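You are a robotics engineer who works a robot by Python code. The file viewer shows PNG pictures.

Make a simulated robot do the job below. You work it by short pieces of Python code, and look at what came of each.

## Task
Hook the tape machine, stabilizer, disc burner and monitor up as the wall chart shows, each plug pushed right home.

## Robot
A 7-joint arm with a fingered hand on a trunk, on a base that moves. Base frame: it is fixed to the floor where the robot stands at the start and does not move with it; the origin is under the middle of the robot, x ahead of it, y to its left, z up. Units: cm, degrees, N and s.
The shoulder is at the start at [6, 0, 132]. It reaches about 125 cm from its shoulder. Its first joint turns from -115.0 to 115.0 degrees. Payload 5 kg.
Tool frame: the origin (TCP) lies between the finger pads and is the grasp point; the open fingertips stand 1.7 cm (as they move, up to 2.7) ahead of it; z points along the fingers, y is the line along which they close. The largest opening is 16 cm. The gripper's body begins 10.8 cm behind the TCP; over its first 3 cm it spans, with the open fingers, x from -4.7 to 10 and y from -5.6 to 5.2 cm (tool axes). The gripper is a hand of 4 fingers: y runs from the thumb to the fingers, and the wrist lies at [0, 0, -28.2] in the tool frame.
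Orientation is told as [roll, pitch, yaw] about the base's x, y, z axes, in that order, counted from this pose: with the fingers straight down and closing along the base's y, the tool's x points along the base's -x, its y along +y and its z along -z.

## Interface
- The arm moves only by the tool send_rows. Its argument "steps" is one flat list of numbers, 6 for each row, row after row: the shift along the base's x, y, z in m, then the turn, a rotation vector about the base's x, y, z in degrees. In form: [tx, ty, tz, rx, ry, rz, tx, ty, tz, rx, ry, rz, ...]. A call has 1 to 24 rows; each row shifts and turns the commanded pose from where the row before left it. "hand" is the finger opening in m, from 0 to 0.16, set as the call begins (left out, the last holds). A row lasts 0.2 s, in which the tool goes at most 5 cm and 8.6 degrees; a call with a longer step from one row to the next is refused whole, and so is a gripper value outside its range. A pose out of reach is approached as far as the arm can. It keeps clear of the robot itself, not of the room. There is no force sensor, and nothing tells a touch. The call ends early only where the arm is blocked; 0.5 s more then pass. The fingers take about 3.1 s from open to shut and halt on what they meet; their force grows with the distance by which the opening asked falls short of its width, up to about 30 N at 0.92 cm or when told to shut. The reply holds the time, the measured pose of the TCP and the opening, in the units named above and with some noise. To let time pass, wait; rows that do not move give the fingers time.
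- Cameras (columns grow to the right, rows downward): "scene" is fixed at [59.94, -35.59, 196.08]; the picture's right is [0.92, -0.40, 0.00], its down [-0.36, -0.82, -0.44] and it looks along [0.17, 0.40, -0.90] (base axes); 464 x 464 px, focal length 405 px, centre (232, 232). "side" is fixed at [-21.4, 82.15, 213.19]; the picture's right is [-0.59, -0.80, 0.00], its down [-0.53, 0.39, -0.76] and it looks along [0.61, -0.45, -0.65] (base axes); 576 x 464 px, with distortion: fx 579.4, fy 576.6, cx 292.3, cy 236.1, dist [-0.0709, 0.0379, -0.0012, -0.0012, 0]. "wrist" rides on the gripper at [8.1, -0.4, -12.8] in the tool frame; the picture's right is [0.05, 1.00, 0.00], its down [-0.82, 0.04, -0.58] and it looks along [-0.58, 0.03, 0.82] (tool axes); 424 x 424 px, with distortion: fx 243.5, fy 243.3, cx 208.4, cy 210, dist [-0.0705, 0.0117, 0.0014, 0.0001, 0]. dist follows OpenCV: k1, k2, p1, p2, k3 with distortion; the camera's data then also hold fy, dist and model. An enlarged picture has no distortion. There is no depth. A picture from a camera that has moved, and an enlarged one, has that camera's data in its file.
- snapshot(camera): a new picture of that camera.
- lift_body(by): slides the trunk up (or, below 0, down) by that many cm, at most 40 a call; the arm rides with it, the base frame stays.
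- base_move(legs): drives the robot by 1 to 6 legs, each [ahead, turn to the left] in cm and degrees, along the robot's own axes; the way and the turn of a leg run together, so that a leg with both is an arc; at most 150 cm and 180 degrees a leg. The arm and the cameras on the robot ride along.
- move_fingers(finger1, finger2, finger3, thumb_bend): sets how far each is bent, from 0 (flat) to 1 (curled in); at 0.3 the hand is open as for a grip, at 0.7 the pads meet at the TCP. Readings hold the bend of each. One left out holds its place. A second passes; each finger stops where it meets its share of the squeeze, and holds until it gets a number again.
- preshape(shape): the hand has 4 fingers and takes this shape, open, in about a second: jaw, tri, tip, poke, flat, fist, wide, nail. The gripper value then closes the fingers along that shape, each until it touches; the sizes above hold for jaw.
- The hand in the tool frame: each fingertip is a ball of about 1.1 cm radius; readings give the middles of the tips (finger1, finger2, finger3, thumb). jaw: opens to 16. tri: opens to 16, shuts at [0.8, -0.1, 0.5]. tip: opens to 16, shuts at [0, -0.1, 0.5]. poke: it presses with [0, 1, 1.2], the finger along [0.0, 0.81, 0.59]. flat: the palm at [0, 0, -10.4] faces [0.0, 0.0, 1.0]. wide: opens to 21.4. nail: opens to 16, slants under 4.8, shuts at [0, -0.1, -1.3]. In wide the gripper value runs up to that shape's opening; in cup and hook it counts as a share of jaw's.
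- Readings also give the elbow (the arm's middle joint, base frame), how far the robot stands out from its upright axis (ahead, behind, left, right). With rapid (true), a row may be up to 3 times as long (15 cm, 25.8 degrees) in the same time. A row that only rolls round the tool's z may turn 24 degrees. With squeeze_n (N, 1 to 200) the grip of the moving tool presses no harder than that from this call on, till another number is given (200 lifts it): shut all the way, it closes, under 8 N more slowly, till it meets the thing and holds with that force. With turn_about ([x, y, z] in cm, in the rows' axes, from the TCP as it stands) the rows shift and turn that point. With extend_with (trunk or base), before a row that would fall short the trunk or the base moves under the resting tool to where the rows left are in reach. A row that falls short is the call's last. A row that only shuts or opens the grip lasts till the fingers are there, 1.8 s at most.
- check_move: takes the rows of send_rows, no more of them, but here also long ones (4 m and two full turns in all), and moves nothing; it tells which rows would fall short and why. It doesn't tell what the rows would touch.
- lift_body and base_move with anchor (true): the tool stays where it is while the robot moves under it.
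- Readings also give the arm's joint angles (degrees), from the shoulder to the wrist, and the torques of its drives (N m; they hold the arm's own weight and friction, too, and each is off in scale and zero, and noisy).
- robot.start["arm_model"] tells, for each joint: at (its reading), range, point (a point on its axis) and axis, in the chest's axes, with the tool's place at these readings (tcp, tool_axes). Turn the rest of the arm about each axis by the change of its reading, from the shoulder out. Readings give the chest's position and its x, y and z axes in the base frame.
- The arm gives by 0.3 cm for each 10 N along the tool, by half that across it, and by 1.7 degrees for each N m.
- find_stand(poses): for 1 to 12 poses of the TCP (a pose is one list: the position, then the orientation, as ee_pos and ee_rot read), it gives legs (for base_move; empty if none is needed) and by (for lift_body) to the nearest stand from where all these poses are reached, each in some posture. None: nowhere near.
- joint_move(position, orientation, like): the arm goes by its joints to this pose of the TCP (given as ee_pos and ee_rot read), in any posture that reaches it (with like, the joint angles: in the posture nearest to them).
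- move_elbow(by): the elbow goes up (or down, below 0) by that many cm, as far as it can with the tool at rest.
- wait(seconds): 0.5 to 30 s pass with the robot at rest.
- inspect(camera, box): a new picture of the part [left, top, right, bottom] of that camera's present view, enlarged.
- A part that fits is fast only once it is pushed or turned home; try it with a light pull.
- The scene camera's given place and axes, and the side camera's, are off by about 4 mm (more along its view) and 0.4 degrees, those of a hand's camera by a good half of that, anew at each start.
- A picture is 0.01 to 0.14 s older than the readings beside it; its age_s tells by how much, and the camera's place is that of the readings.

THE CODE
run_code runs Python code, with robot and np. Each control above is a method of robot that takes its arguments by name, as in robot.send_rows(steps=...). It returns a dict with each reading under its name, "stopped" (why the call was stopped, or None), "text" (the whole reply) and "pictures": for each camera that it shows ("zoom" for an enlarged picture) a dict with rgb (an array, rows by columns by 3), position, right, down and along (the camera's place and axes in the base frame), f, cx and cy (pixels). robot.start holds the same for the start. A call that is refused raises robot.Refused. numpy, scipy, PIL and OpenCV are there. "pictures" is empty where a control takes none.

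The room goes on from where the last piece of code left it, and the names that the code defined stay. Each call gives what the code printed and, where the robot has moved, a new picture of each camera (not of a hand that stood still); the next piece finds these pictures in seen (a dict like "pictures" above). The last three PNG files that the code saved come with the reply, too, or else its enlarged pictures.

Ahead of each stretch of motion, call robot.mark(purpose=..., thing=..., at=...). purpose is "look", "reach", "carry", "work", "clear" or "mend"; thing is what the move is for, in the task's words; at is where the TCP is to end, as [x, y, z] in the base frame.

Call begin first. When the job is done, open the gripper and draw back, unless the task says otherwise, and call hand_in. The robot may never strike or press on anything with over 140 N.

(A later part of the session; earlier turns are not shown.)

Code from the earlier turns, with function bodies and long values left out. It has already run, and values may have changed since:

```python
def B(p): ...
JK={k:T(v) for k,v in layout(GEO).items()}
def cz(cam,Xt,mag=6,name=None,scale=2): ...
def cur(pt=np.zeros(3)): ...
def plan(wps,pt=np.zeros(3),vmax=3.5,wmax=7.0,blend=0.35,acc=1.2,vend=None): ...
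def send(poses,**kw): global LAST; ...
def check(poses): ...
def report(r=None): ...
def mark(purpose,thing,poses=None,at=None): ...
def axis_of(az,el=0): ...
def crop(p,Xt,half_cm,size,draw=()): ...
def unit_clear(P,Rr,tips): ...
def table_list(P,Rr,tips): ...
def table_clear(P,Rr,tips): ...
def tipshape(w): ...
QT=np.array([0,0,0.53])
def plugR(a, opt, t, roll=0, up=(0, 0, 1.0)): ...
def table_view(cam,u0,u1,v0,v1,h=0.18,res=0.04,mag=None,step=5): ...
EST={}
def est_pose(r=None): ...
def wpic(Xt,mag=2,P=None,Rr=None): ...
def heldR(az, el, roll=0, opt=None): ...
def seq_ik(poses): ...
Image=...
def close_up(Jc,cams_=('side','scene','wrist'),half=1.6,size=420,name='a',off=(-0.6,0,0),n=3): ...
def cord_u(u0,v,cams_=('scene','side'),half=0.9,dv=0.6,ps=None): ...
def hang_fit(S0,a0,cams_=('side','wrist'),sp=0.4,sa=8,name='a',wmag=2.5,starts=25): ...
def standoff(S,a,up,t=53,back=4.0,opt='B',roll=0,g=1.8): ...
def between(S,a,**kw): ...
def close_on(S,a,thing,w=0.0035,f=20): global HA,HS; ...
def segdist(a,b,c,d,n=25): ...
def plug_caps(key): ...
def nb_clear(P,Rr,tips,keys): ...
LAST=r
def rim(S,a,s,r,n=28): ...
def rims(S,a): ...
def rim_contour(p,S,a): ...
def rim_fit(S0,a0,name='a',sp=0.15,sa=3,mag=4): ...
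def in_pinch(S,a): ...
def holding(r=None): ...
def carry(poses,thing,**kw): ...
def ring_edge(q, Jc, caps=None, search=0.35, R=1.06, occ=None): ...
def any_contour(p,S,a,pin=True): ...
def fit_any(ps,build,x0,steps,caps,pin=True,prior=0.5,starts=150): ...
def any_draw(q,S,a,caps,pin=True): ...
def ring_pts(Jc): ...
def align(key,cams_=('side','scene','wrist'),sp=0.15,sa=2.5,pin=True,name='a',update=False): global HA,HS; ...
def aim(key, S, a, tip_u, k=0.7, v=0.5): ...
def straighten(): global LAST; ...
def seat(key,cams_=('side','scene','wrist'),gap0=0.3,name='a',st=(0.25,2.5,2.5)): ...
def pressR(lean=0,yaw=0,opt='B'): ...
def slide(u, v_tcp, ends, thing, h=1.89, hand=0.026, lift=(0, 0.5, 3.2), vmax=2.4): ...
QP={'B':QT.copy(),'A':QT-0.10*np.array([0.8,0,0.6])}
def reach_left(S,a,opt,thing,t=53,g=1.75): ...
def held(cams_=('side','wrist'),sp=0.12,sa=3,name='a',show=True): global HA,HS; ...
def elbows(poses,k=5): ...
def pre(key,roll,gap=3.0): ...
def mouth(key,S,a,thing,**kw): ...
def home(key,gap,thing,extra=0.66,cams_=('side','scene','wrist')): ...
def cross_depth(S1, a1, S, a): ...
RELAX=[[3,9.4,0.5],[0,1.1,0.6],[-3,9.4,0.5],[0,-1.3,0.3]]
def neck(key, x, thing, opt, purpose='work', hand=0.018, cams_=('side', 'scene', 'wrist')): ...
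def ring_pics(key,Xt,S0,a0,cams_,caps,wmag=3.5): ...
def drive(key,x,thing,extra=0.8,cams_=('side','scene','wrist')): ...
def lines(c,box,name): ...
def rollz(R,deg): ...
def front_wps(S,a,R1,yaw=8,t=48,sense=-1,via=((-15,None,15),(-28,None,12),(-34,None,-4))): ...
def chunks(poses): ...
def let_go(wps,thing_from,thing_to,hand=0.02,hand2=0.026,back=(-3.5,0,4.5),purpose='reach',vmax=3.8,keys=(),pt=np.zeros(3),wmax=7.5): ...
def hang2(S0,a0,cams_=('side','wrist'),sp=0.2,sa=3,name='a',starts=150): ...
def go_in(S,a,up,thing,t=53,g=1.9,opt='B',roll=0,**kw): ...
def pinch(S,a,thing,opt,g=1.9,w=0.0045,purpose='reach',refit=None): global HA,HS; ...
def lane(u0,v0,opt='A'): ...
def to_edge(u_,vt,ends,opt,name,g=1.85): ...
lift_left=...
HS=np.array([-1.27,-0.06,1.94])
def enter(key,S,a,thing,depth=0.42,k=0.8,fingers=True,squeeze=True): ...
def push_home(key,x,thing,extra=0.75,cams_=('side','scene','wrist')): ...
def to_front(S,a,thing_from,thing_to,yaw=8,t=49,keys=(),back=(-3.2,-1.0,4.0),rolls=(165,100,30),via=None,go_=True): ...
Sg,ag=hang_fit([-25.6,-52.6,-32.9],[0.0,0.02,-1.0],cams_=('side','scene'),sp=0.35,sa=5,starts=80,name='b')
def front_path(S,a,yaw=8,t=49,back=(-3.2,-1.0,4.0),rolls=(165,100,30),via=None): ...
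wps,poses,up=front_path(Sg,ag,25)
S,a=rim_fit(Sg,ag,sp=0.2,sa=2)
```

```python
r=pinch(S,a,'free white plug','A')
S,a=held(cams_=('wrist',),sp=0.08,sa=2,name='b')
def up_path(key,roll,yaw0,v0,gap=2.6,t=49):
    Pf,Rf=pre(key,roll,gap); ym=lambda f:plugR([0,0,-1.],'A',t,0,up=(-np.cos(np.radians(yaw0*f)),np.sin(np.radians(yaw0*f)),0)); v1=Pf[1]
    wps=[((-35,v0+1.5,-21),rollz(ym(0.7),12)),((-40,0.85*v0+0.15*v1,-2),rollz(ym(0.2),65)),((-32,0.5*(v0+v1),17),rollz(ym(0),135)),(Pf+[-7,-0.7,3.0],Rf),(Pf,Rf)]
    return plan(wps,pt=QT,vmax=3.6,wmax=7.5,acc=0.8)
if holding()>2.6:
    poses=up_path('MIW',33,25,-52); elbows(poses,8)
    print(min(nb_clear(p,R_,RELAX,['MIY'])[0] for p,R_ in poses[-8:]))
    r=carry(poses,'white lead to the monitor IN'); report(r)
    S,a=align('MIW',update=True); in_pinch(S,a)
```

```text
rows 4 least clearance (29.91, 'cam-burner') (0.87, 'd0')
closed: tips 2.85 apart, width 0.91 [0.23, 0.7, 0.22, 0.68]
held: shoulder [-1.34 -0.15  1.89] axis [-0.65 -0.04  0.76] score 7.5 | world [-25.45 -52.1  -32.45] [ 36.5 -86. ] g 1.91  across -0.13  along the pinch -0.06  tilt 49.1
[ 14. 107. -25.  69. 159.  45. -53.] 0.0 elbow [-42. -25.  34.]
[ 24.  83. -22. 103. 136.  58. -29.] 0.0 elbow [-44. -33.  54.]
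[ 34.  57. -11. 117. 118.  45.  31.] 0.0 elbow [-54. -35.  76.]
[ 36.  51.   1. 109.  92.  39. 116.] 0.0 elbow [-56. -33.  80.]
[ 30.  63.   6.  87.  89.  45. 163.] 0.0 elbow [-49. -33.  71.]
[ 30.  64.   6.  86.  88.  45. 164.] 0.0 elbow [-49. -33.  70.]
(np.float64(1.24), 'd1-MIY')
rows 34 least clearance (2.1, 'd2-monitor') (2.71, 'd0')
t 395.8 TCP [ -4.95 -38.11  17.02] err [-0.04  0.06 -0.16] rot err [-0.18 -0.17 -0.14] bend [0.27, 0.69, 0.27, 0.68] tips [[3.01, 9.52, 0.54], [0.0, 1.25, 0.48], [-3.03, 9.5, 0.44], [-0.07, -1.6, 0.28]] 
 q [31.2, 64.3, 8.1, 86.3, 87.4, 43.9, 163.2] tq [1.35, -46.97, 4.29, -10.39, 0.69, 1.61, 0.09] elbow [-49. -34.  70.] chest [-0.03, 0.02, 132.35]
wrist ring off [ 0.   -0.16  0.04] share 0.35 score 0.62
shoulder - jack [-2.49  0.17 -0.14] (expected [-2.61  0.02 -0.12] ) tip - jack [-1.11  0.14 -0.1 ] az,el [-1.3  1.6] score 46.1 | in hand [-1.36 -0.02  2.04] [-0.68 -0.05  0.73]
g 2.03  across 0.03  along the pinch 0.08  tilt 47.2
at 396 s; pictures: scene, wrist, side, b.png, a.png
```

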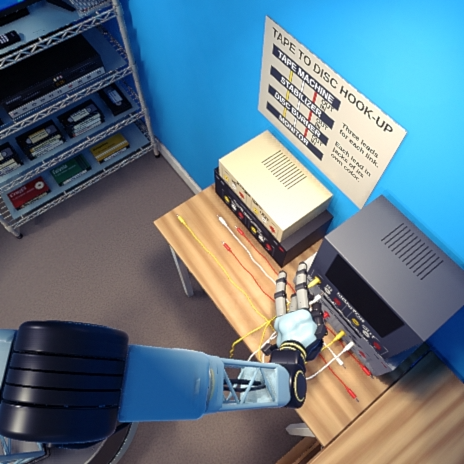

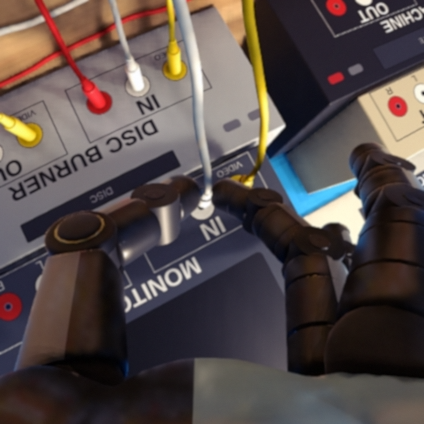

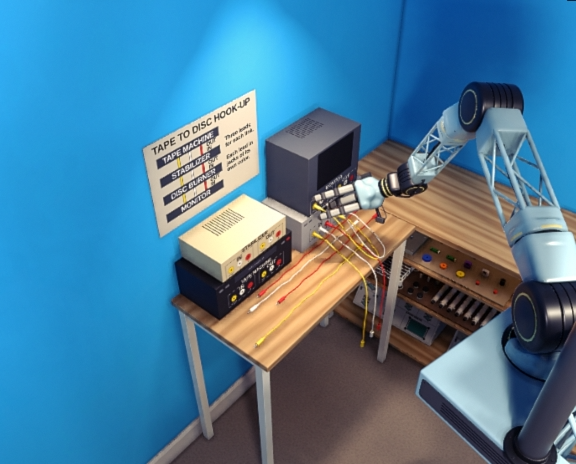

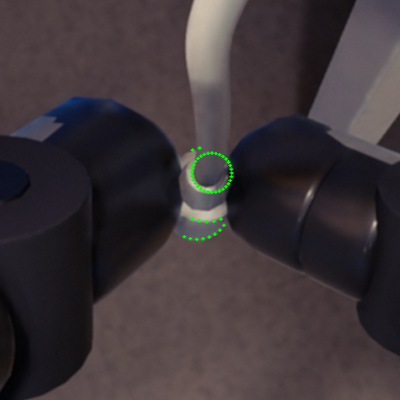

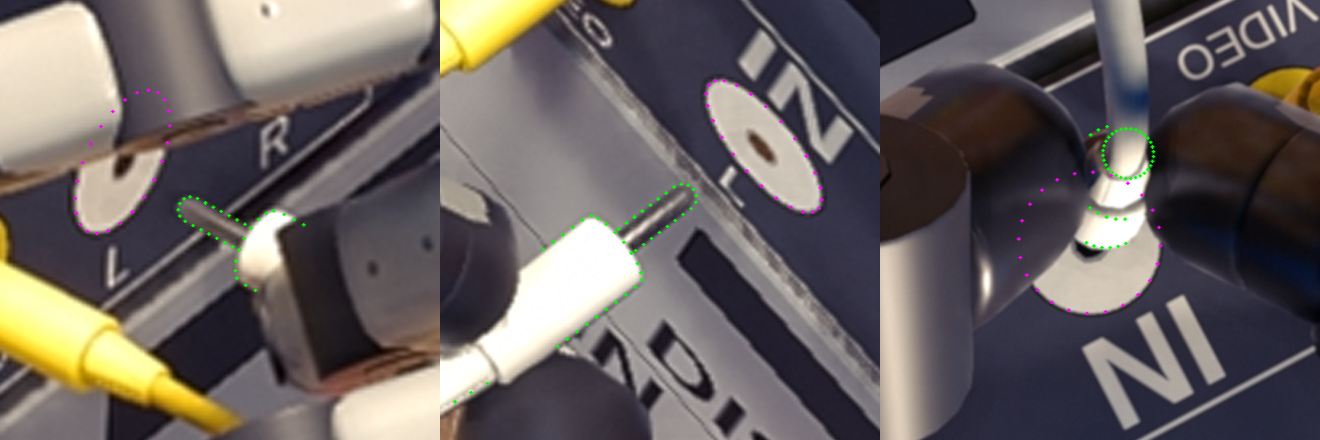

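```python
def insert(key,S,a,thing,cams_=('side','scene','wrist'),fingers=True,extra=0.68):
    S,a=mouth(key,S,a,thing,name='c',cams_=cams_); g_,o1,o2=in_pinch(S,a)
    r=enter(key,S,a,thing,fingers=fingers)
    x=seat(key,cams_,gap0=1.05); a=axis_of(x[1],x[2]); g_,o1,o2=in_pinch(JK[key]-x[0]*a,a)
    if x[0]>1.2 or abs(x[1])>4 or abs(x[2])>4: print('LOOK FIRST'); return x
    return push_home(key,x,thing,extra,cams_)
x_=insert('MIW',S,a,'white plug into the monitor IN')
```

```text
rows 2 least clearance (1.04, 'd2-monitor') (14.97, 'm3')
wrist ring off [ 0.   -0.2   0.02] share 0.28 score 0.60
shoulder - jack [-1.59 -0.04 -0.01] (expected [-1.71 -0.09 -0.03] ) tip - jack [-0.21 -0.05  0.  ] az,el [-0.5  0.5] score 46.7 | in hand [-1.43  0.03  2.14] [-0.68 -0.05  0.73]
g 2.15  across 0.05  along the pinch 0.13  tilt 47.2
rows 3 least clearance (0.41, 'd2-monitor') (15.07, 'm3')
lag 0.03 tq [-0.31, -48.08, 4.04, -12.88, 1.12, 1.51, 0.09]
rows 2 least clearance (0.41, 'd2-monitor') (15.07, 'm3')
squeezed: tips 2.69 apart
bend [0.04, 0.7, 0.02, 0.68] tips apart 2.69 [[3.04, 12.21, -1.36], [0.0, 1.25, 0.48], [-3.05, 12.51, -1.48], [0.01, -1.44, 0.22]]
wrist ring off [ 0.   -0.16  0.04] share 0.24 score 0.58
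MIW gap 0.99 az 0.4 el -0.3 score 33.0 | in hand [-1.35  0.01  2.05] [-0.66 -0.04  0.75]
g 2.03  across -0.00  along the pinch 0.10  tilt 48.3
rows 6 least clearance (0.2, 'd3-monitor') (15.16, 'm3')
t 400.9 TCP [ -2.3  -38.23  17.22] err [-0.57  0.09 -0.25] rot err [-0.33  0.37 -0.37] bend [0.01, 0.7, 0.0, 0.68] tips [[3.01, 12.46, -1.56], [0.0, 1.25, 0.48], [-3.02, 12.61, -1.6], [-0.06, -1.47, 0.28]] 
 q [28.7, 65.6, 6.7, 81.1, 83.4, 43.7, 170.1] tq [-3.38, -52.55, 8.29, -19.81, 3.14, 1.37, 0.1] elbow [-48. -33.  69.] chest [-0.05, 0.0, 132.39]
wrist ring off [ 0.   -0.1  -0.01] share 0.21 score 0.49
MIW gap 0.01 az 0.8 el -0.8 score 26.9 | in hand [-1.29  0.02  1.93] [-0.66 -0.04  0.75]
g 1.90  across -0.04  along the pinch 0.09  tilt 48.6
rows 3 least clearance (0.41, 'd3-monitor') (15.14, 'm3')
t 401.8 TCP [ -2.4  -38.44  17.2 ] err [ 0.1  -0.12 -0.17] rot err [-0.22  0.09 -0.17] bend [0.01, 0.7, 0.0, 0.68] tips [[3.01, 12.46, -1.56], [0.0, 1.25, 0.48], [-3.02, 12.61, -1.6], [-0.06, -1.47, 0.28]] 
 q [29.0, 65.4, 6.9, 81.5, 83.8, 43.7, 169.5] tq [1.29, -49.32, 4.09, -12.58, 1.19, 1.32, 0.09] elbow [-48. -33.  69.] chest [-0.02, 0.01, 132.49]
wrist ring off [ 0.   -0.13  0.01] share 0.19 score 0.50
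MIW gap -0.02 az 0.4 el -0.3 score 27.4 | in hand [-1.35 -0.02  2.04] [-0.67 -0.04  0.74]
at 402 s; pictures: scene, wrist, side, c.png, b.png, a.png
```

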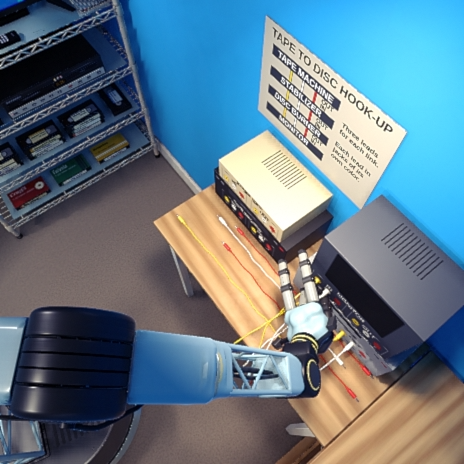

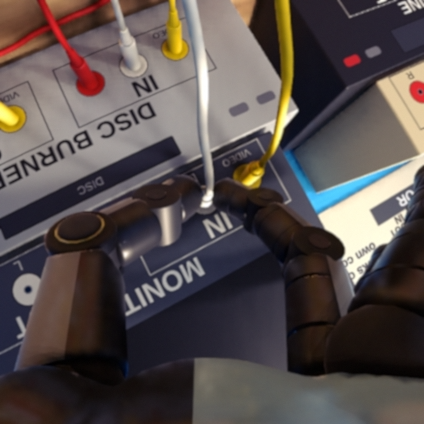

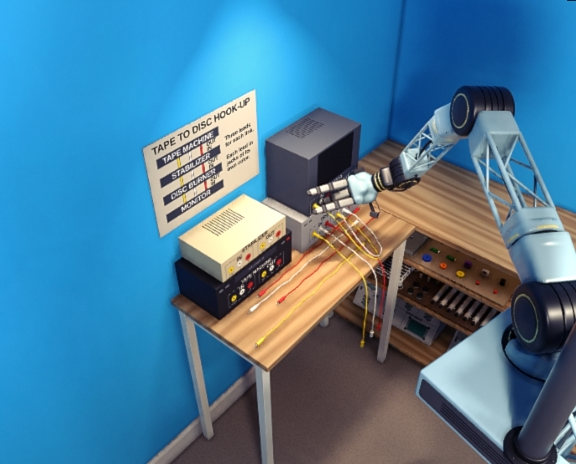

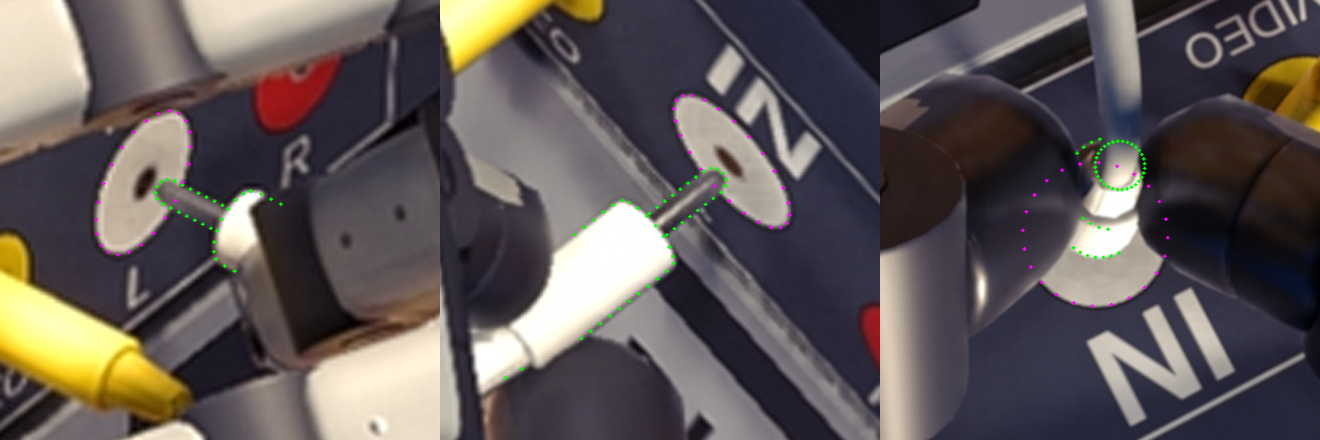

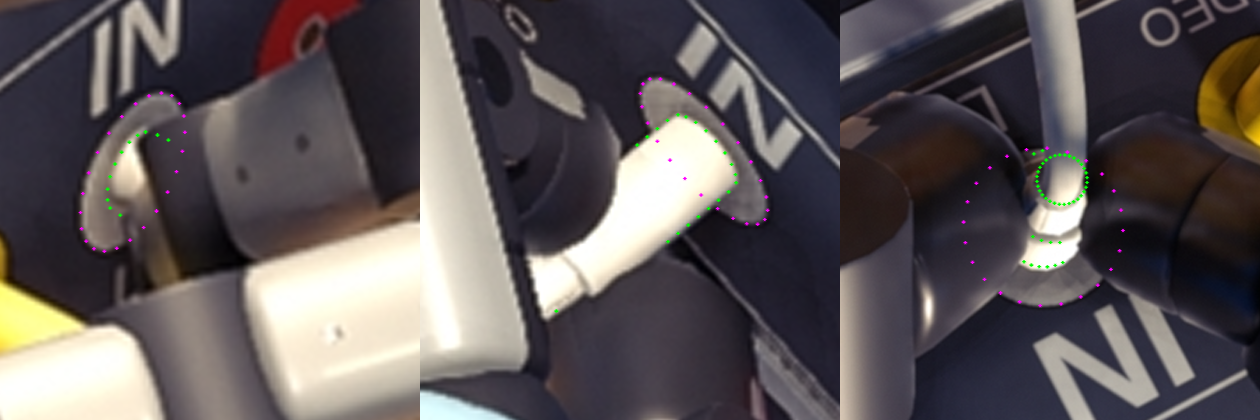

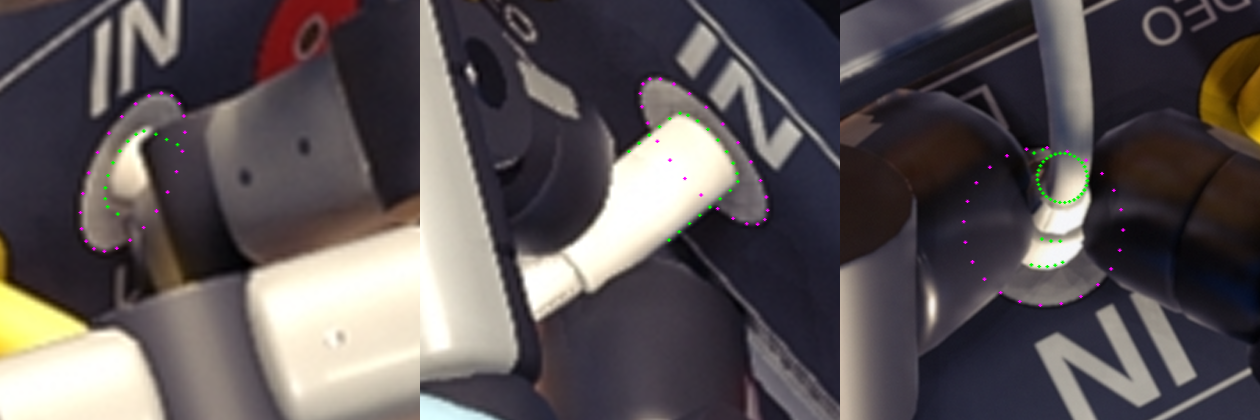

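```python
u_,vt=lane(-8.76,-6.0)
wps=[((-12,-23,18),pressR(25,0,'A')),((u_-1,vt-0.5,7.5),pressR(3,0,'A')),((u_,vt,3.4),pressR(0,0,'A'))]
P,Rr=cur(); poses=plan([(P+np.array([-3.2,-1.3,4.2]),Rr)]+wps,vmax=3.8,wmax=7.5,acc=0.9); elbows(poses,3)
txt=check(poses+[(np.array([u_,v,2.0]),pressR(0,0,'A')) for v in (-5,5,16)]); print(txt)
if txt.startswith('every'):
    r=let_go(wps,'white plug','red lead',back=(-3.2,-1.3,4.2),keys=('MIY',))
    Pt,Rt=est_pose(); print('est',Pt,'cmd',cur()[0])
    for k in ('BOW','MIY','MIW'): x_=seat(k,cams_=('scene',),gap0=0.04,st=(0.1,1.5,1.5))
    q=wpic([u_,vt,0.5],2); Image.fromarray(crop(q,[u_,vt,1],6,500,[(B(np.array([[u_,v,0.18] for v in np.arange(vt-3,vt+3,0.5)])),(0,255,0))])).save('a.png')
```

```text
plug [-8.73 -6.01 89.96] 66.7
cord at [[-8.58, -8.45], [-8.6, -8.58]]
[ 29.  64.   7.  83.  83.  44. 170.] 0.0 elbow [-48. -33.  70.]
[ 28.  56.   5.  92.  83.  40. 168.] 0.0 elbow [-50. -30.  76.]
[ 15.  48.   3. 105.  85.  18. 165.] 0.0 elbow [-48. -21.  82.]
[-12.  53. -18. 107.  90.  17. 172.] 3.71 elbow [-41.  -4.  79.]
[ -8.  60.  -6. 103.  90.   6. 172.] 9.01 elbow [-38.  -6.  73.]
[ -8.  62.  -5. 101.  90.   4. 172.] 9.63 elbow [-37.  -6.  72.]
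would fall short: row 9, 10, 11, 12, 13, 14, 15, 16, 17, 18 (row 9: joint 7 at its end (1 is at the shoulder); short by 2.7 cm and 5.0 degrees; another posture of the arm reaches the last pose; with extend_with the robot looks for a place from which the rows are in reach)
fingertips at the last pose, as now bent (base frame): [[68.2, 46.0, 83.3], [73.8, 35.8, 81.4], [74.0, 47.6, 83.4], [74.5, 33.1, 81.7]]
at 402 s; pictures: scene, wrist, side, b.png
```

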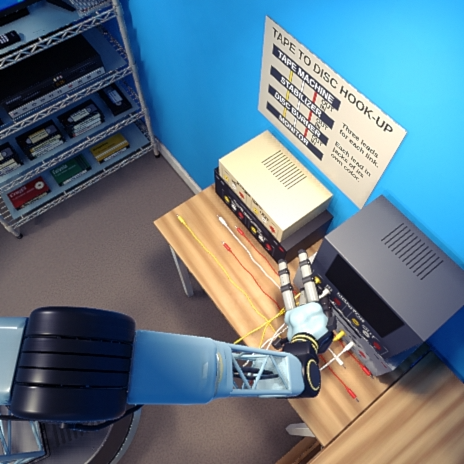

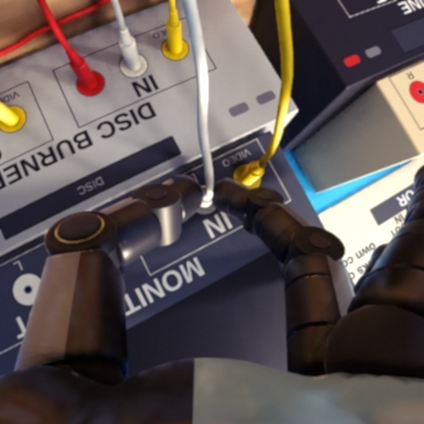

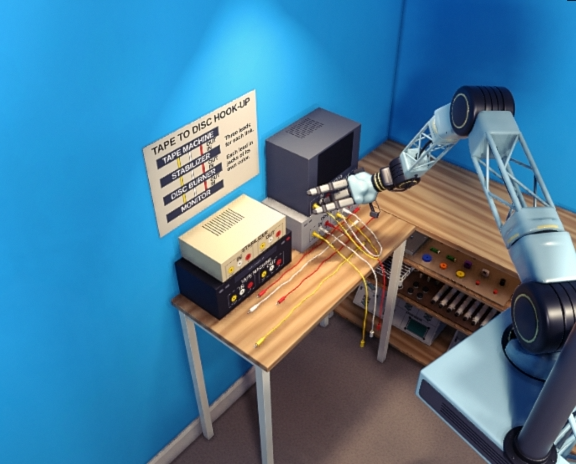

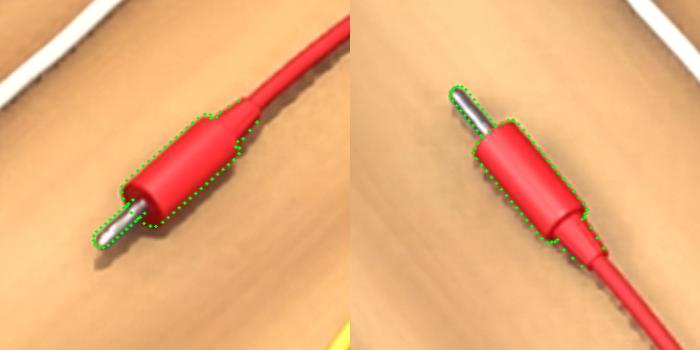

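```python
for w1,w2 in [(((-11,-33,23),pressR(55,0,'A')),((-12,-18,14),pressR(30,0,'A'))),(((-11,-33,23),pressR(55,-12,'A')),((-12,-18,14),pressR(30,-10,'A'))),(((-11,-33,23),pressR(50,10,'A')),((-12,-18,14),pressR(25,15,'A')))]:
    wps=[w1,w2,((u_-0.5,vt-0.3,6.5),pressR(3,0,'A')),((u_,vt,3.4),pressR(0,0,'A'))]
    poses=plan([(P+np.array([-3.2,-1.3,4.2]),Rr)]+wps,vmax=3.8,wmax=7.5,acc=0.9); elbows(poses,4)
    print(len(poses),check(poses[:21]+[(np.array([u_,v,2.0]),pressR(0,0,'A')) for v in (-5,5,16)])[:200])
```

```text
[ 29.  64.   7.  83.  83.  44. 170.] 0.0 elbow [-48. -33.  70.]
[ 29.  53.   7. 101. 104.  37. 141.] 0.0 elbow [-51. -30.  79.]
[  9.  48.  -3. 115. 141.  31. 108.] 0.0 elbow [-46. -17.  82.]
[  8.  53.  10. 105. 142.  -4. 111.] 0.0 elbow [-43. -17.  79.]
[  9.  67.  19.  84. 148. -34. 103.] 0.0 elbow [-38. -19.  68.]
[  8.  68.  19.  82. 148. -35. 102.] 0.0 elbow [-38. -18.  67.]
18 every row is in reach
fingertips at the last pose, as now bent (base frame): [[68.2, 46.0, 83.3], [73.8, 35.8, 81.4], [74.0, 47.6, 83.4], [74.5, 33.2, 81.7]]
[ 29.  64.   7.  83.  83.  44. 170.] 0.0 elbow [-48. -33.  70.]
[ 26.  52.   5. 103. 113.  36. 138.] 0.0 elbow [-50. -28.  79.]
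[  0.  48. -10. 117. 157.  32. 108.] 0.0 elbow [-44. -12.  82.]
[  2.  53.   4. 105. 154.  -2. 108.] 0.0 elbow [-42. -13.  79.]
[  5.  66.  14.  84. 156. -33.  97.] 0.0 elbow [-38. -16.  68.]
[  5.  67.  14.  82. 156. -34.  97.] 0.0 elbow [-37. -16.  68.]
18 every row is in reach
fingertips at the last pose, as now bent (base frame): [[68.2, 46.0, 83.3], [73.8, 35.8, 81.4], [74.0, 47.6, 83.4], [74.4, 33.1, 81.7]]
[ 29.  64.   7.  83.  83.  44. 170.] 0.0 elbow [-48. -33.  70.]
[ 30.  54.   8.  98.  92.  38. 148.] 0.0 elbow [-51. -31.  78.]
[ 18.  48.   4. 110. 113.  24. 120.] 0.0 elbow [-49. -22.  82.]
[ 25.  59.  32. 102. 116. -19. 117.] 0.0 elbow [-47. -28.  74.]
[ 18.  71.  34.  84. 127. -42. 115.] 0.0 elbow [-40. -25.  65.]
[ 17.  72.  34.  82. 127. -42. 115.] 0.0 elbow [-40. -24.  64.]
18 every row is in reach
fingertips at the last pose, as now bent (base frame): [[68.2, 46.0, 83.4], [73.8, 35.8, 81.4], [74.0, 47.6, 83.5], [74.5, 33.2, 81.7]]
at 402 s; pictures: scene, wrist, side
```

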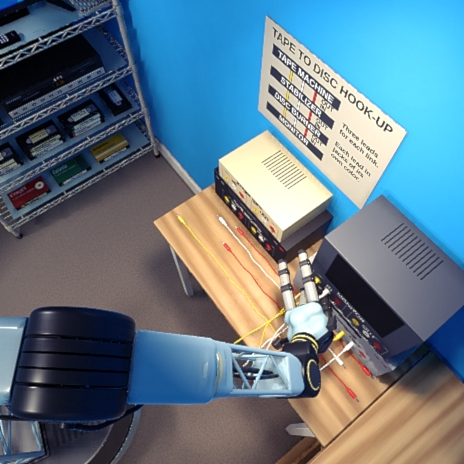

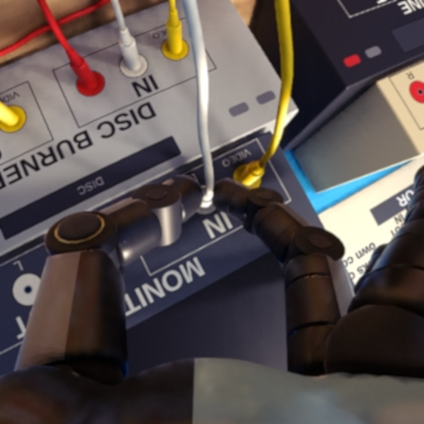

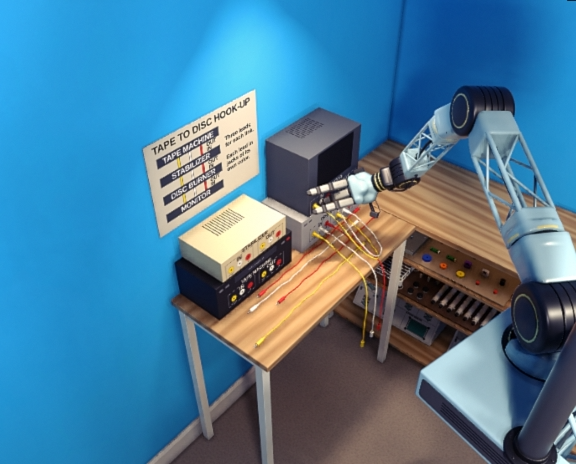

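```python
wps=[((-11,-33,23),pressR(55,0,'A')),((-12,-18,14),pressR(30,0,'A')),((u_-0.5,vt-0.3,6.5),pressR(3,0,'A')),((u_,vt,3.4),pressR(0,0,'A'))]
r=let_go(wps,'white plug','red lead',back=(-3.2,-1.3,4.2),keys=('MIY',))
Pt,Rt=est_pose(); print('est',Pt,'cmd',cur()[0])
for k in ('BOW','MIY','MIW'): x_=seat(k,cams_=('scene',),gap0=0.04,st=(0.1,1.5,1.5))
q=wpic([u_,vt,0.5],2); Image.fromarray(crop(q,[u_,vt,1],6,500,[(B(np.array([[u_,v,0.18] for v in np.arange(vt-3,vt+3,0.5)])),(0,255,0))])).save('a.png')
```

```text
rows 18 units (2.12, 'd3-monitor') table (1.65, 'd3') plugs (np.float64(0.99), 'd1-MIY')
opened to 2.09 [0.01, 0.66, 0.0, 0.65]
t 407.4 TCP [ -8.45 -13.9    3.16] err [ 0.1   0.09 -0.24] rot err [-0.3  -0.2   0.09] bend [0.01, 0.65, 0.01, 0.65] tips [[3.01, 12.46, -1.56], [0.02, 2.01, 0.65], [-3.01, 12.51, -1.45], [0.07, -2.21, 0.45]] 
 q [10.7, 69.4, 23.3, 81.8, 141.3, -36.8, 106.6] tq [0.35, -46.93, 6.71, -9.32, -0.06, 0.11, 0.04] elbow [-38. -20.  66.] chest [-0.06, -0.01, 132.53]
est [ -8.47 -14.     3.23] cmd [ -8.55 -13.99   3.4 ]
BOW gap 0.04 az -0.5 el -0.2 score 25.7 | in hand [ -8.4  -37.67  -1.58] [-1.   -0.01  0.01]
MIY gap 0.01 az -1.1 el -0.3 score 24.3 | in hand [ -8.49 -20.56 -13.62] [-1.   -0.02  0.01]
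MIW gap 0.01 az 0.2 el -0.2 score 23.8 | in hand [ -8.48 -24.16 -13.6 ] [-1.    0.    0.01]
at 407 s; pictures: scene, wrist, side, a.png
```

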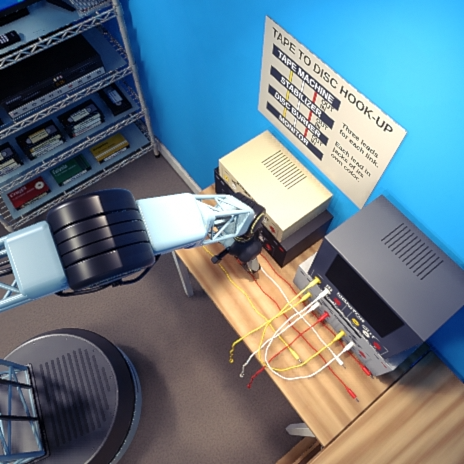

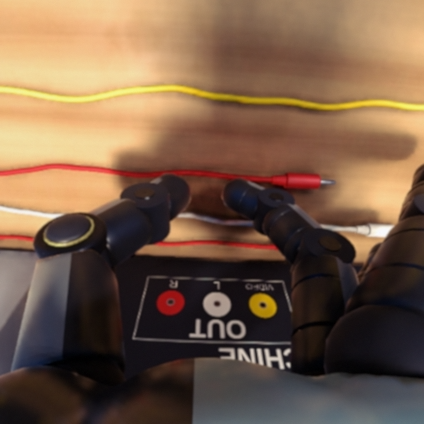

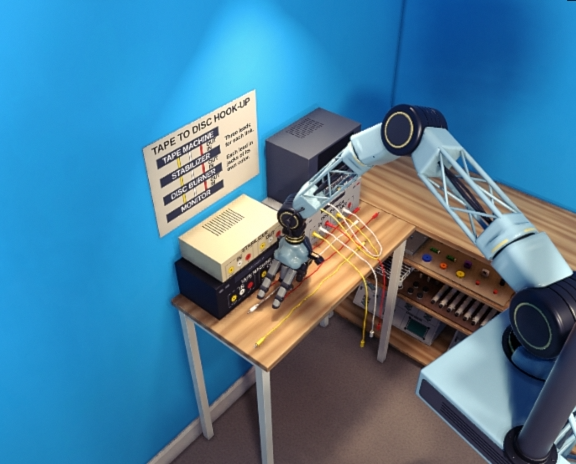

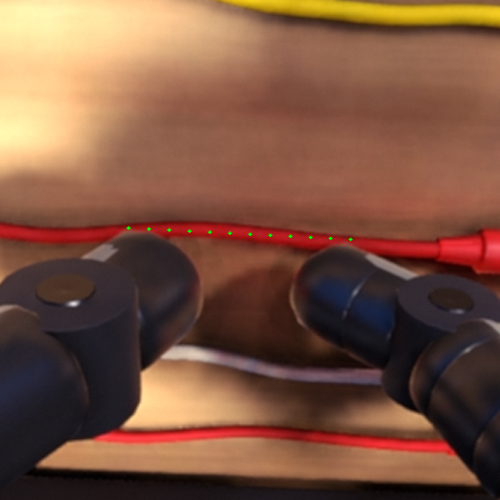

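```python
S,a=to_edge(u_,vt,[(-10.5,0),(-10.8,15.8)],'A','red')
P,Rr=cur(); print(table_list(EST['P'],Rr,RELAX)[:2])
```

```text
rows 26 least clearance (2.19, 'box-stab') (0.29, 'd1')
t 413.8 TCP [-10.69  16.37   5.1 ] err [ 0.11  0.07 -0.14] rot err [-0.3  -0.3   0.19] bend [0.02, 0.63, 0.02, 0.63] tips [[3.01, 12.46, -1.56], [-0.03, 2.41, 0.61], [-2.98, 12.44, -1.52], [-0.04, -2.6, 0.41]] 
 q [-11.5, 66.8, 24.5, 85.1, 140.0, -36.9, 131.5] tq [1.04, -45.4, 7.34, -9.13, 0.09, 0.07, -0.05] elbow [-35.  -1.  68.] chest [-0.04, 0.08, 132.19]
plug: shoulder [-11.03  19.07  -7.7 ] az,el [ 93.8 -70. ] score 54.6
rows 17 least clearance (6.09, 'p3-tape') (0.89, 'd0')
t 417.8 TCP [-11.04  18.49  -5.69] err [ 0.01 -0.09 -0.34] rot err [ 0.3  -0.13  0.01] bend [0.02, 0.63, 0.02, 0.63] tips [[3.01, 12.46, -1.56], [-0.03, 2.41, 0.61], [-2.98, 12.44, -1.52], [-0.04, -2.6, 0.41]] 
 q [-16.8, 83.1, 31.6, 70.3, 116.1, -55.5, 59.3] tq [1.24, -48.51, 8.39, -7.91, -0.32, -0.57, -0.05] elbow [-33.   3.  54.] chest [-0.03, 0.1, 132.2]
rims: shoulder [-11.05  19.19  -7.66] az,el [ 97.2 -67.8] score 28.1
crossed [-11.05  19.17  -7.61] [0.03, 0.03]
g 1.68  across -0.22  along the pinch -0.03  tilt 51.3
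[(0.64, 'd0'), (0.69, 'm0')]
at 418 s; pictures: scene, wrist, side, b.png, a.png
```

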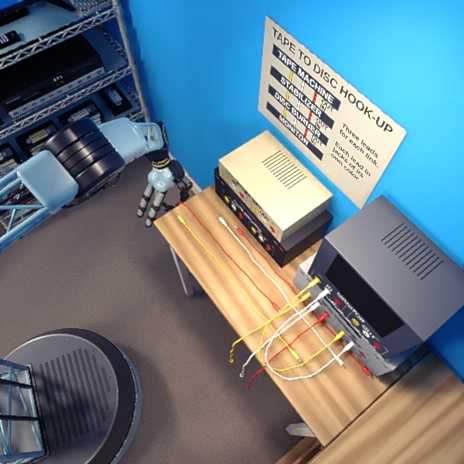

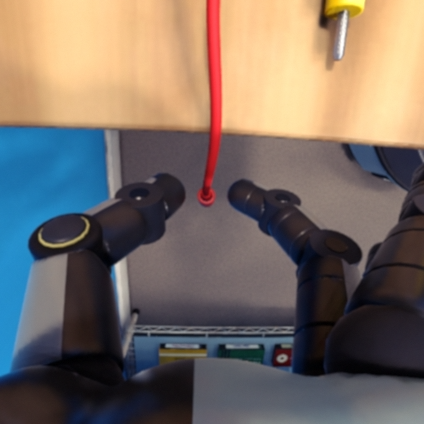

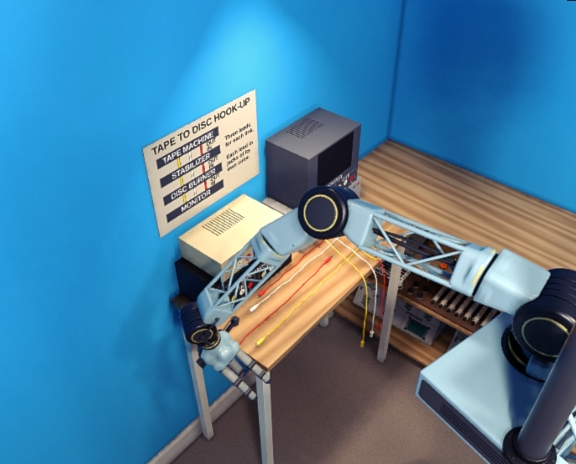

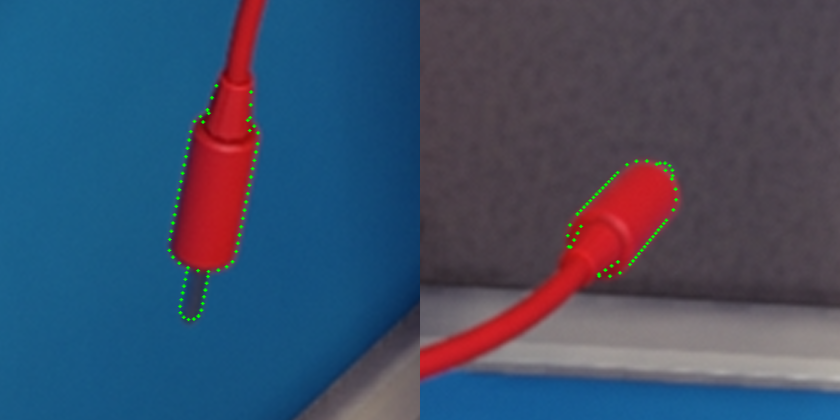

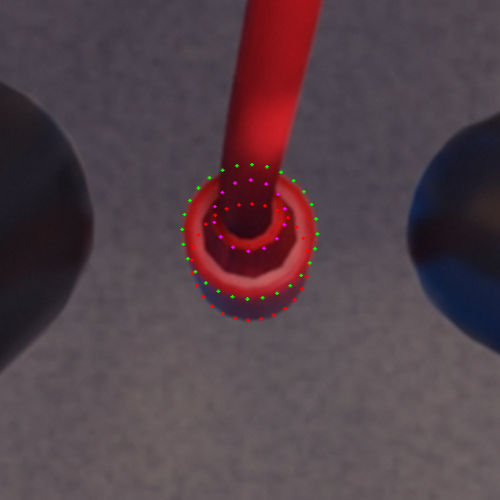

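```python
r=pinch(S,a,'red plug','A')
S,a=lift_left(-11.0,'red lead to the disc burner OUT')
for roll in (30,35):
    Rr=heldR(0,0,roll); P=JK['BOR']-Rr@HS
    print(roll,nb_clear(P,Rr,tipshape(2.0),['BOW','BOY','BIR']),nb_clear(P,Rr,RELAX,['BOW','BOY','BIR']),table_list(P,Rr,tipshape(2))[:1])
im=table_view('scene',-30,2,-66,16,res=0.08); Image.fromarray(im).save('c.png') if not isinstance(im,Image.Image) else im.save('c.png')
Pf,Rf=pre('BOR',33,2.6)
wps=[((-11,20,33),heldR(68,-8)),((-8,-6,54),heldR(25,0)),((-23,-26,58),heldR(5,0)),((-23,-43,55),heldR(0,0)),((-21.5,-46,24),heldR(0,0,12)),(Pf+[-3.5,0.5,2.6],Rf),(Pf,Rf)]
poses=plan(wps,pt=QT,vmax=3.8,wmax=7,acc=0.8); elbows(poses,9); print(check(poses[1::2]+[poses[-1]])[:200])
```

```text
rows 1 least clearance (9.0, 'cam-tape') (0.98, 'd0')
shifted [-0.06  0.07  0.27]
rims: shoulder [-11.07  19.24  -7.6 ] az,el [ 97.7 -67.8] score 29.3
g 1.85  across -0.06  along the pinch -0.10  tilt 51.3
rows 4 least clearance (9.0, 'cam-tape') (0.98, 'd0')
closed: tips 2.51 apart, width 0.98 [0.25, 0.71, 0.19, 0.68]
rows 12 least clearance (8.8, 'body-stab') (0.66, 'd0')
t 423.4 TCP [-10.92  21.69  14.19] err [ 0.12 -0.08 -0.29] rot err [-0.25 -0.55 -0.09] bend [0.27, 0.7, 0.19, 0.68] tips [[3.03, 9.53, 0.55], [0.03, 1.05, 0.49], [-3.0, 10.2, 0.23], [-0.02, -1.5, 0.3]] 
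 q [13.0, 72.4, 54.4, 94.6, 127.1, -31.9, 47.1] tq [1.24, -41.49, 15.67, -5.4, 0.33, 0.69, -0.04] elbow [-38. -20.  65.] chest [0.09, 0.1, 132.39]
held: shoulder [-1.28 -0.    1.92] axis [-0.64 -0.02  0.76] score 20.5 | world [-10.68  23.68  13.05] [ 82.3 -23.9] g 1.89  across -0.09  along the pinch 0.03  tilt 49.9
30 [(np.float64(0.27), 'd1-BOW'), (np.float64(1.39), 'm1-BOW')] [(np.float64(0.85), 'd1-BOW'), (np.float64(1.28), 'm1-BOW')] [(2.54, 'd3')]
35 [(np.float64(0.42), 'd1-BOW'), (np.float64(1.68), 'm1-BOW')] [(np.float64(0.96), 'd1-BOW'), (np.float64(1.53), 'm1-BOW')] [(2.34, 'm3')]
[ 14.  72.  56.  95. 128. -32.  47.] 0.0 elbow [-38. -21.  65.]
[ 38.  53.  70. 111. 141. -18.  63.] 0.0 elbow [-54. -31.  81.]
[ 75.  32.  83. 121. 153. -11.  77.] 0.0 elbow [-78. -28.  94.]
[ 89.  46.  75. 114. 148. -14.  70.] 0.0 elbow [-87. -38.  86.]
[ 77.  84.  64.  93. 142. -18.  58.] 0.0 elbow [-80. -51.  55.]
[ 59. 106.  76.  49. 150. -42.  43.] 0.0 elbow [-65. -46.  37.]
every row is in reach
fingertips at the last pose, as now bent (base frame): [[90.8, -25.1, 87.8], [94.8, -32.7, 85.4], [94.8, -26.1, 92.3], [95.2, -35.0, 84.1]]
at 423 s; pictures: scene, wrist, side, b.png, a.png, c.png
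```

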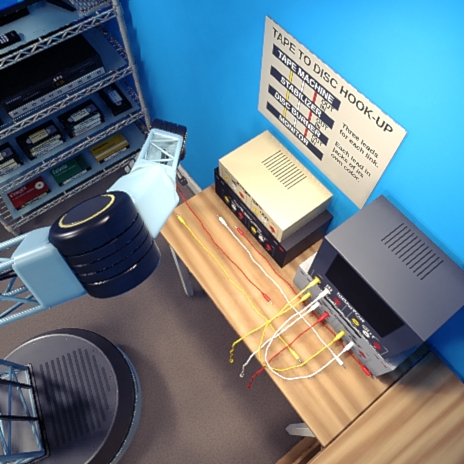

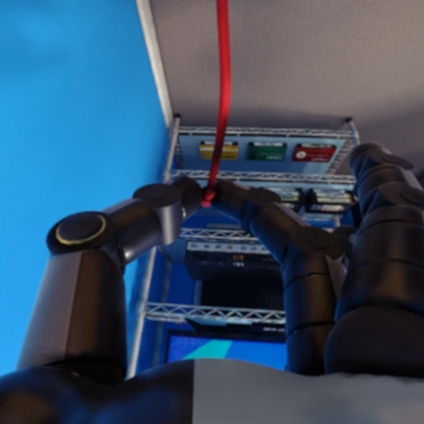

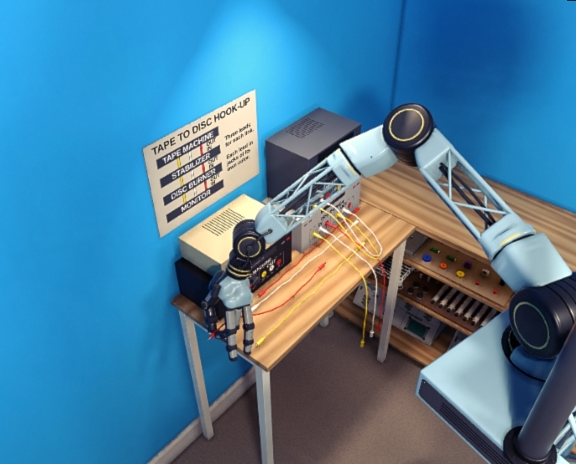

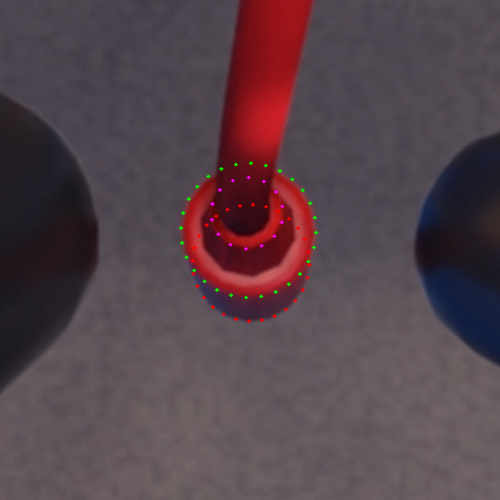

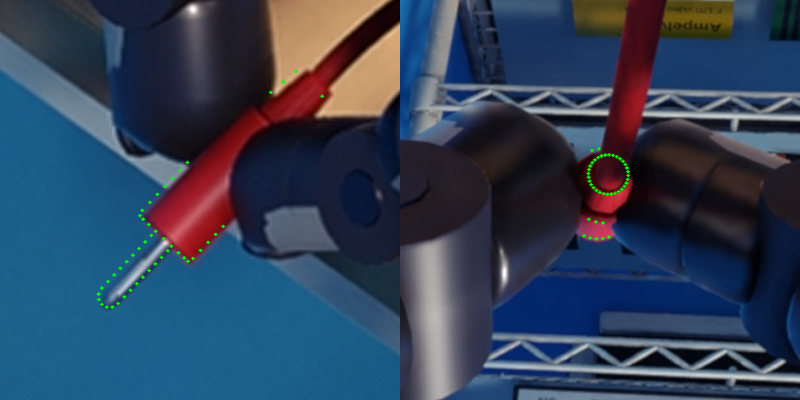

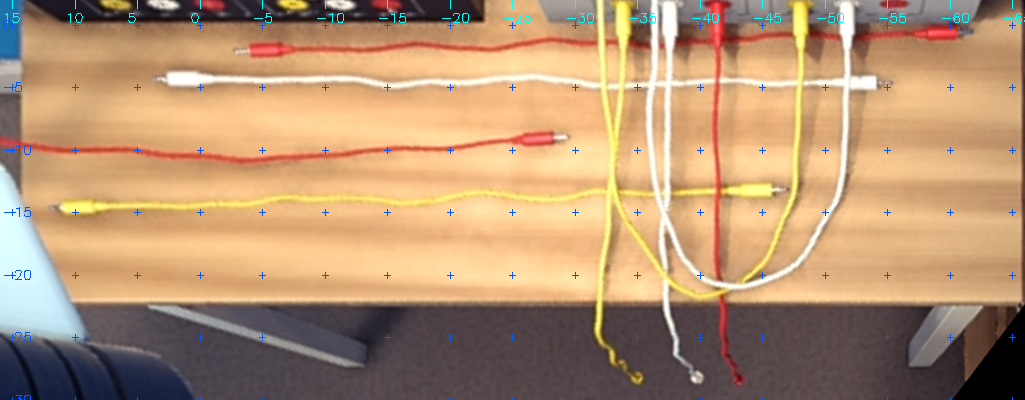

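```python
q=wpic(S-2*a,6); q['rgb']=(255*(np.asarray(q['rgb'])/255.)**0.55).astype(np.uint8)
q2=cz('side',S-a,6); q2['rgb']=(255*(np.asarray(q2['rgb'])/255.)**0.6).astype(np.uint8)
Pt,Rt=EST['P'],EST['R']; tips=B(np.array([Pt+Rt@np.array(LAST['fingertips'][i]) for i in (1,3)]))
Image.fromarray(np.hstack([crop(q,S-2*a,1.8,600,rims(S,a)+[(tips,(0,255,255))]),crop(q2,S-1.5*a,2.5,600,rims(S,a)+[(tips,(0,255,255))])])).save('a.png'); print(LAST['grip_width'],LAST['fingertips'])
```

```text
0.85 [[3.03, 9.53, 0.55], [0.03, 1.05, 0.49], [-3.0, 10.2, 0.23], [-0.02, -1.5, 0.3]]
at 423 s; pictures: a.png
```

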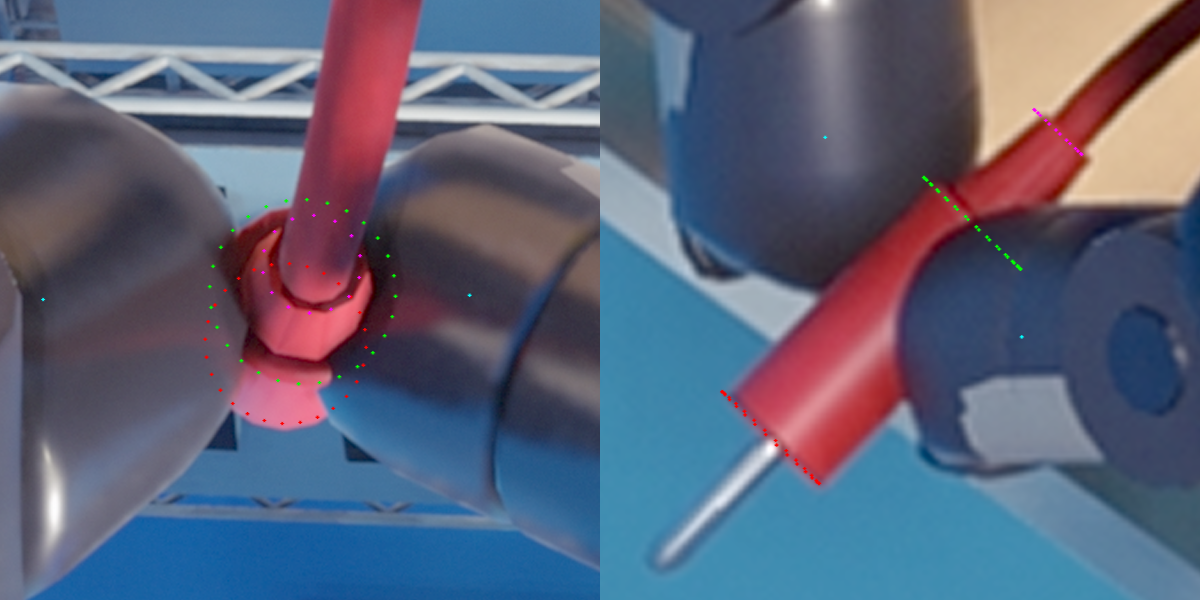

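```python
def carry(poses,thing,**kw):
    tips=LAST['fingertips']
    uc=min(unit_clear(p,R_,tips) for p,R_ in poses); tc=min(table_clear(p,R_,tips) for p,R_ in poses)
    print('rows',len(poses),'least clearance',uc,tc)
    if uc[0]<0.15 or tc[0]<0: raise RuntimeError('too close: not sent')
    mark('carry',thing,poses)
    for ch in chunks(poses):
        r=send(ch,**kw); print('width',r['grip_width'],'tips %.2f'%holding(r))
        if r['stopped']: raise RuntimeError('stopped')
        if r['grip_width']<0.56: raise RuntimeError('plug lost?')
    return r
HS=np.array([-1.28,-0.05,1.92]); HA=np.array([-0.635,-0.035,0.77]); HA/=np.linalg.norm(HA)
Pf,Rf=pre('BOR',33,2.6)
wps=[((-11,20,33),heldR(68,-8)),((-8,-6,54),heldR(25,0)),((-23,-26,58),heldR(5,0)),((-23,-43,55),heldR(0,0)),((-21.5,-46,24),heldR(0,0,12)),(Pf+[-3.5,0.5,2.6],Rf),(Pf,Rf)]
poses=plan(wps,pt=QT,vmax=3.8,wmax=7,acc=0.8)
r=carry(poses,'red lead to the disc burner OUT'); report(r)
S,a=align('BOR',update=True); in_pinch(S,a)
```

```text
rows 44 least clearance (2.07, 'd2-monitor') (2.88, 'm3')
width 0.85 tips 2.55
width 0.85 tips 2.55
t 433.4 TCP [ -4.74 -55.37   4.93] err [ 0.15  0.03 -0.26] rot err [-0.28 -0.07 -0.09] bend [0.27, 0.7, 0.19, 0.68] tips [[3.03, 9.53, 0.55], [0.03, 1.05, 0.49], [-3.0, 10.2, 0.23], [-0.02, -1.5, 0.3]] 
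 q [59.2, 107.0, 76.8, 49.0, 149.5, -41.7, 41.1] tq [1.16, -48.69, 14.84, 1.58, 1.17, 0.19, 0.01] elbow [-65. -46.  37.] chest [0.06, -0.02, 132.5]
wrist ring off [ 0.   -0.15 -0.06] share 0.32 score 0.53
shoulder - jack [-2.47  0.09 -0.11] (expected [-2.47  0.01 -0.25] ) tip - jack [-1.09  0.08 -0.05] az,el [-0.4  2.5] score 29.2 | in hand [-1.35  0.09  1.88] [-0.67 -0.02  0.75]
g 1.90  across -0.11  along the pinch 0.12  tilt 48.2
at 436 s; pictures: scene, wrist, side, a.png
```

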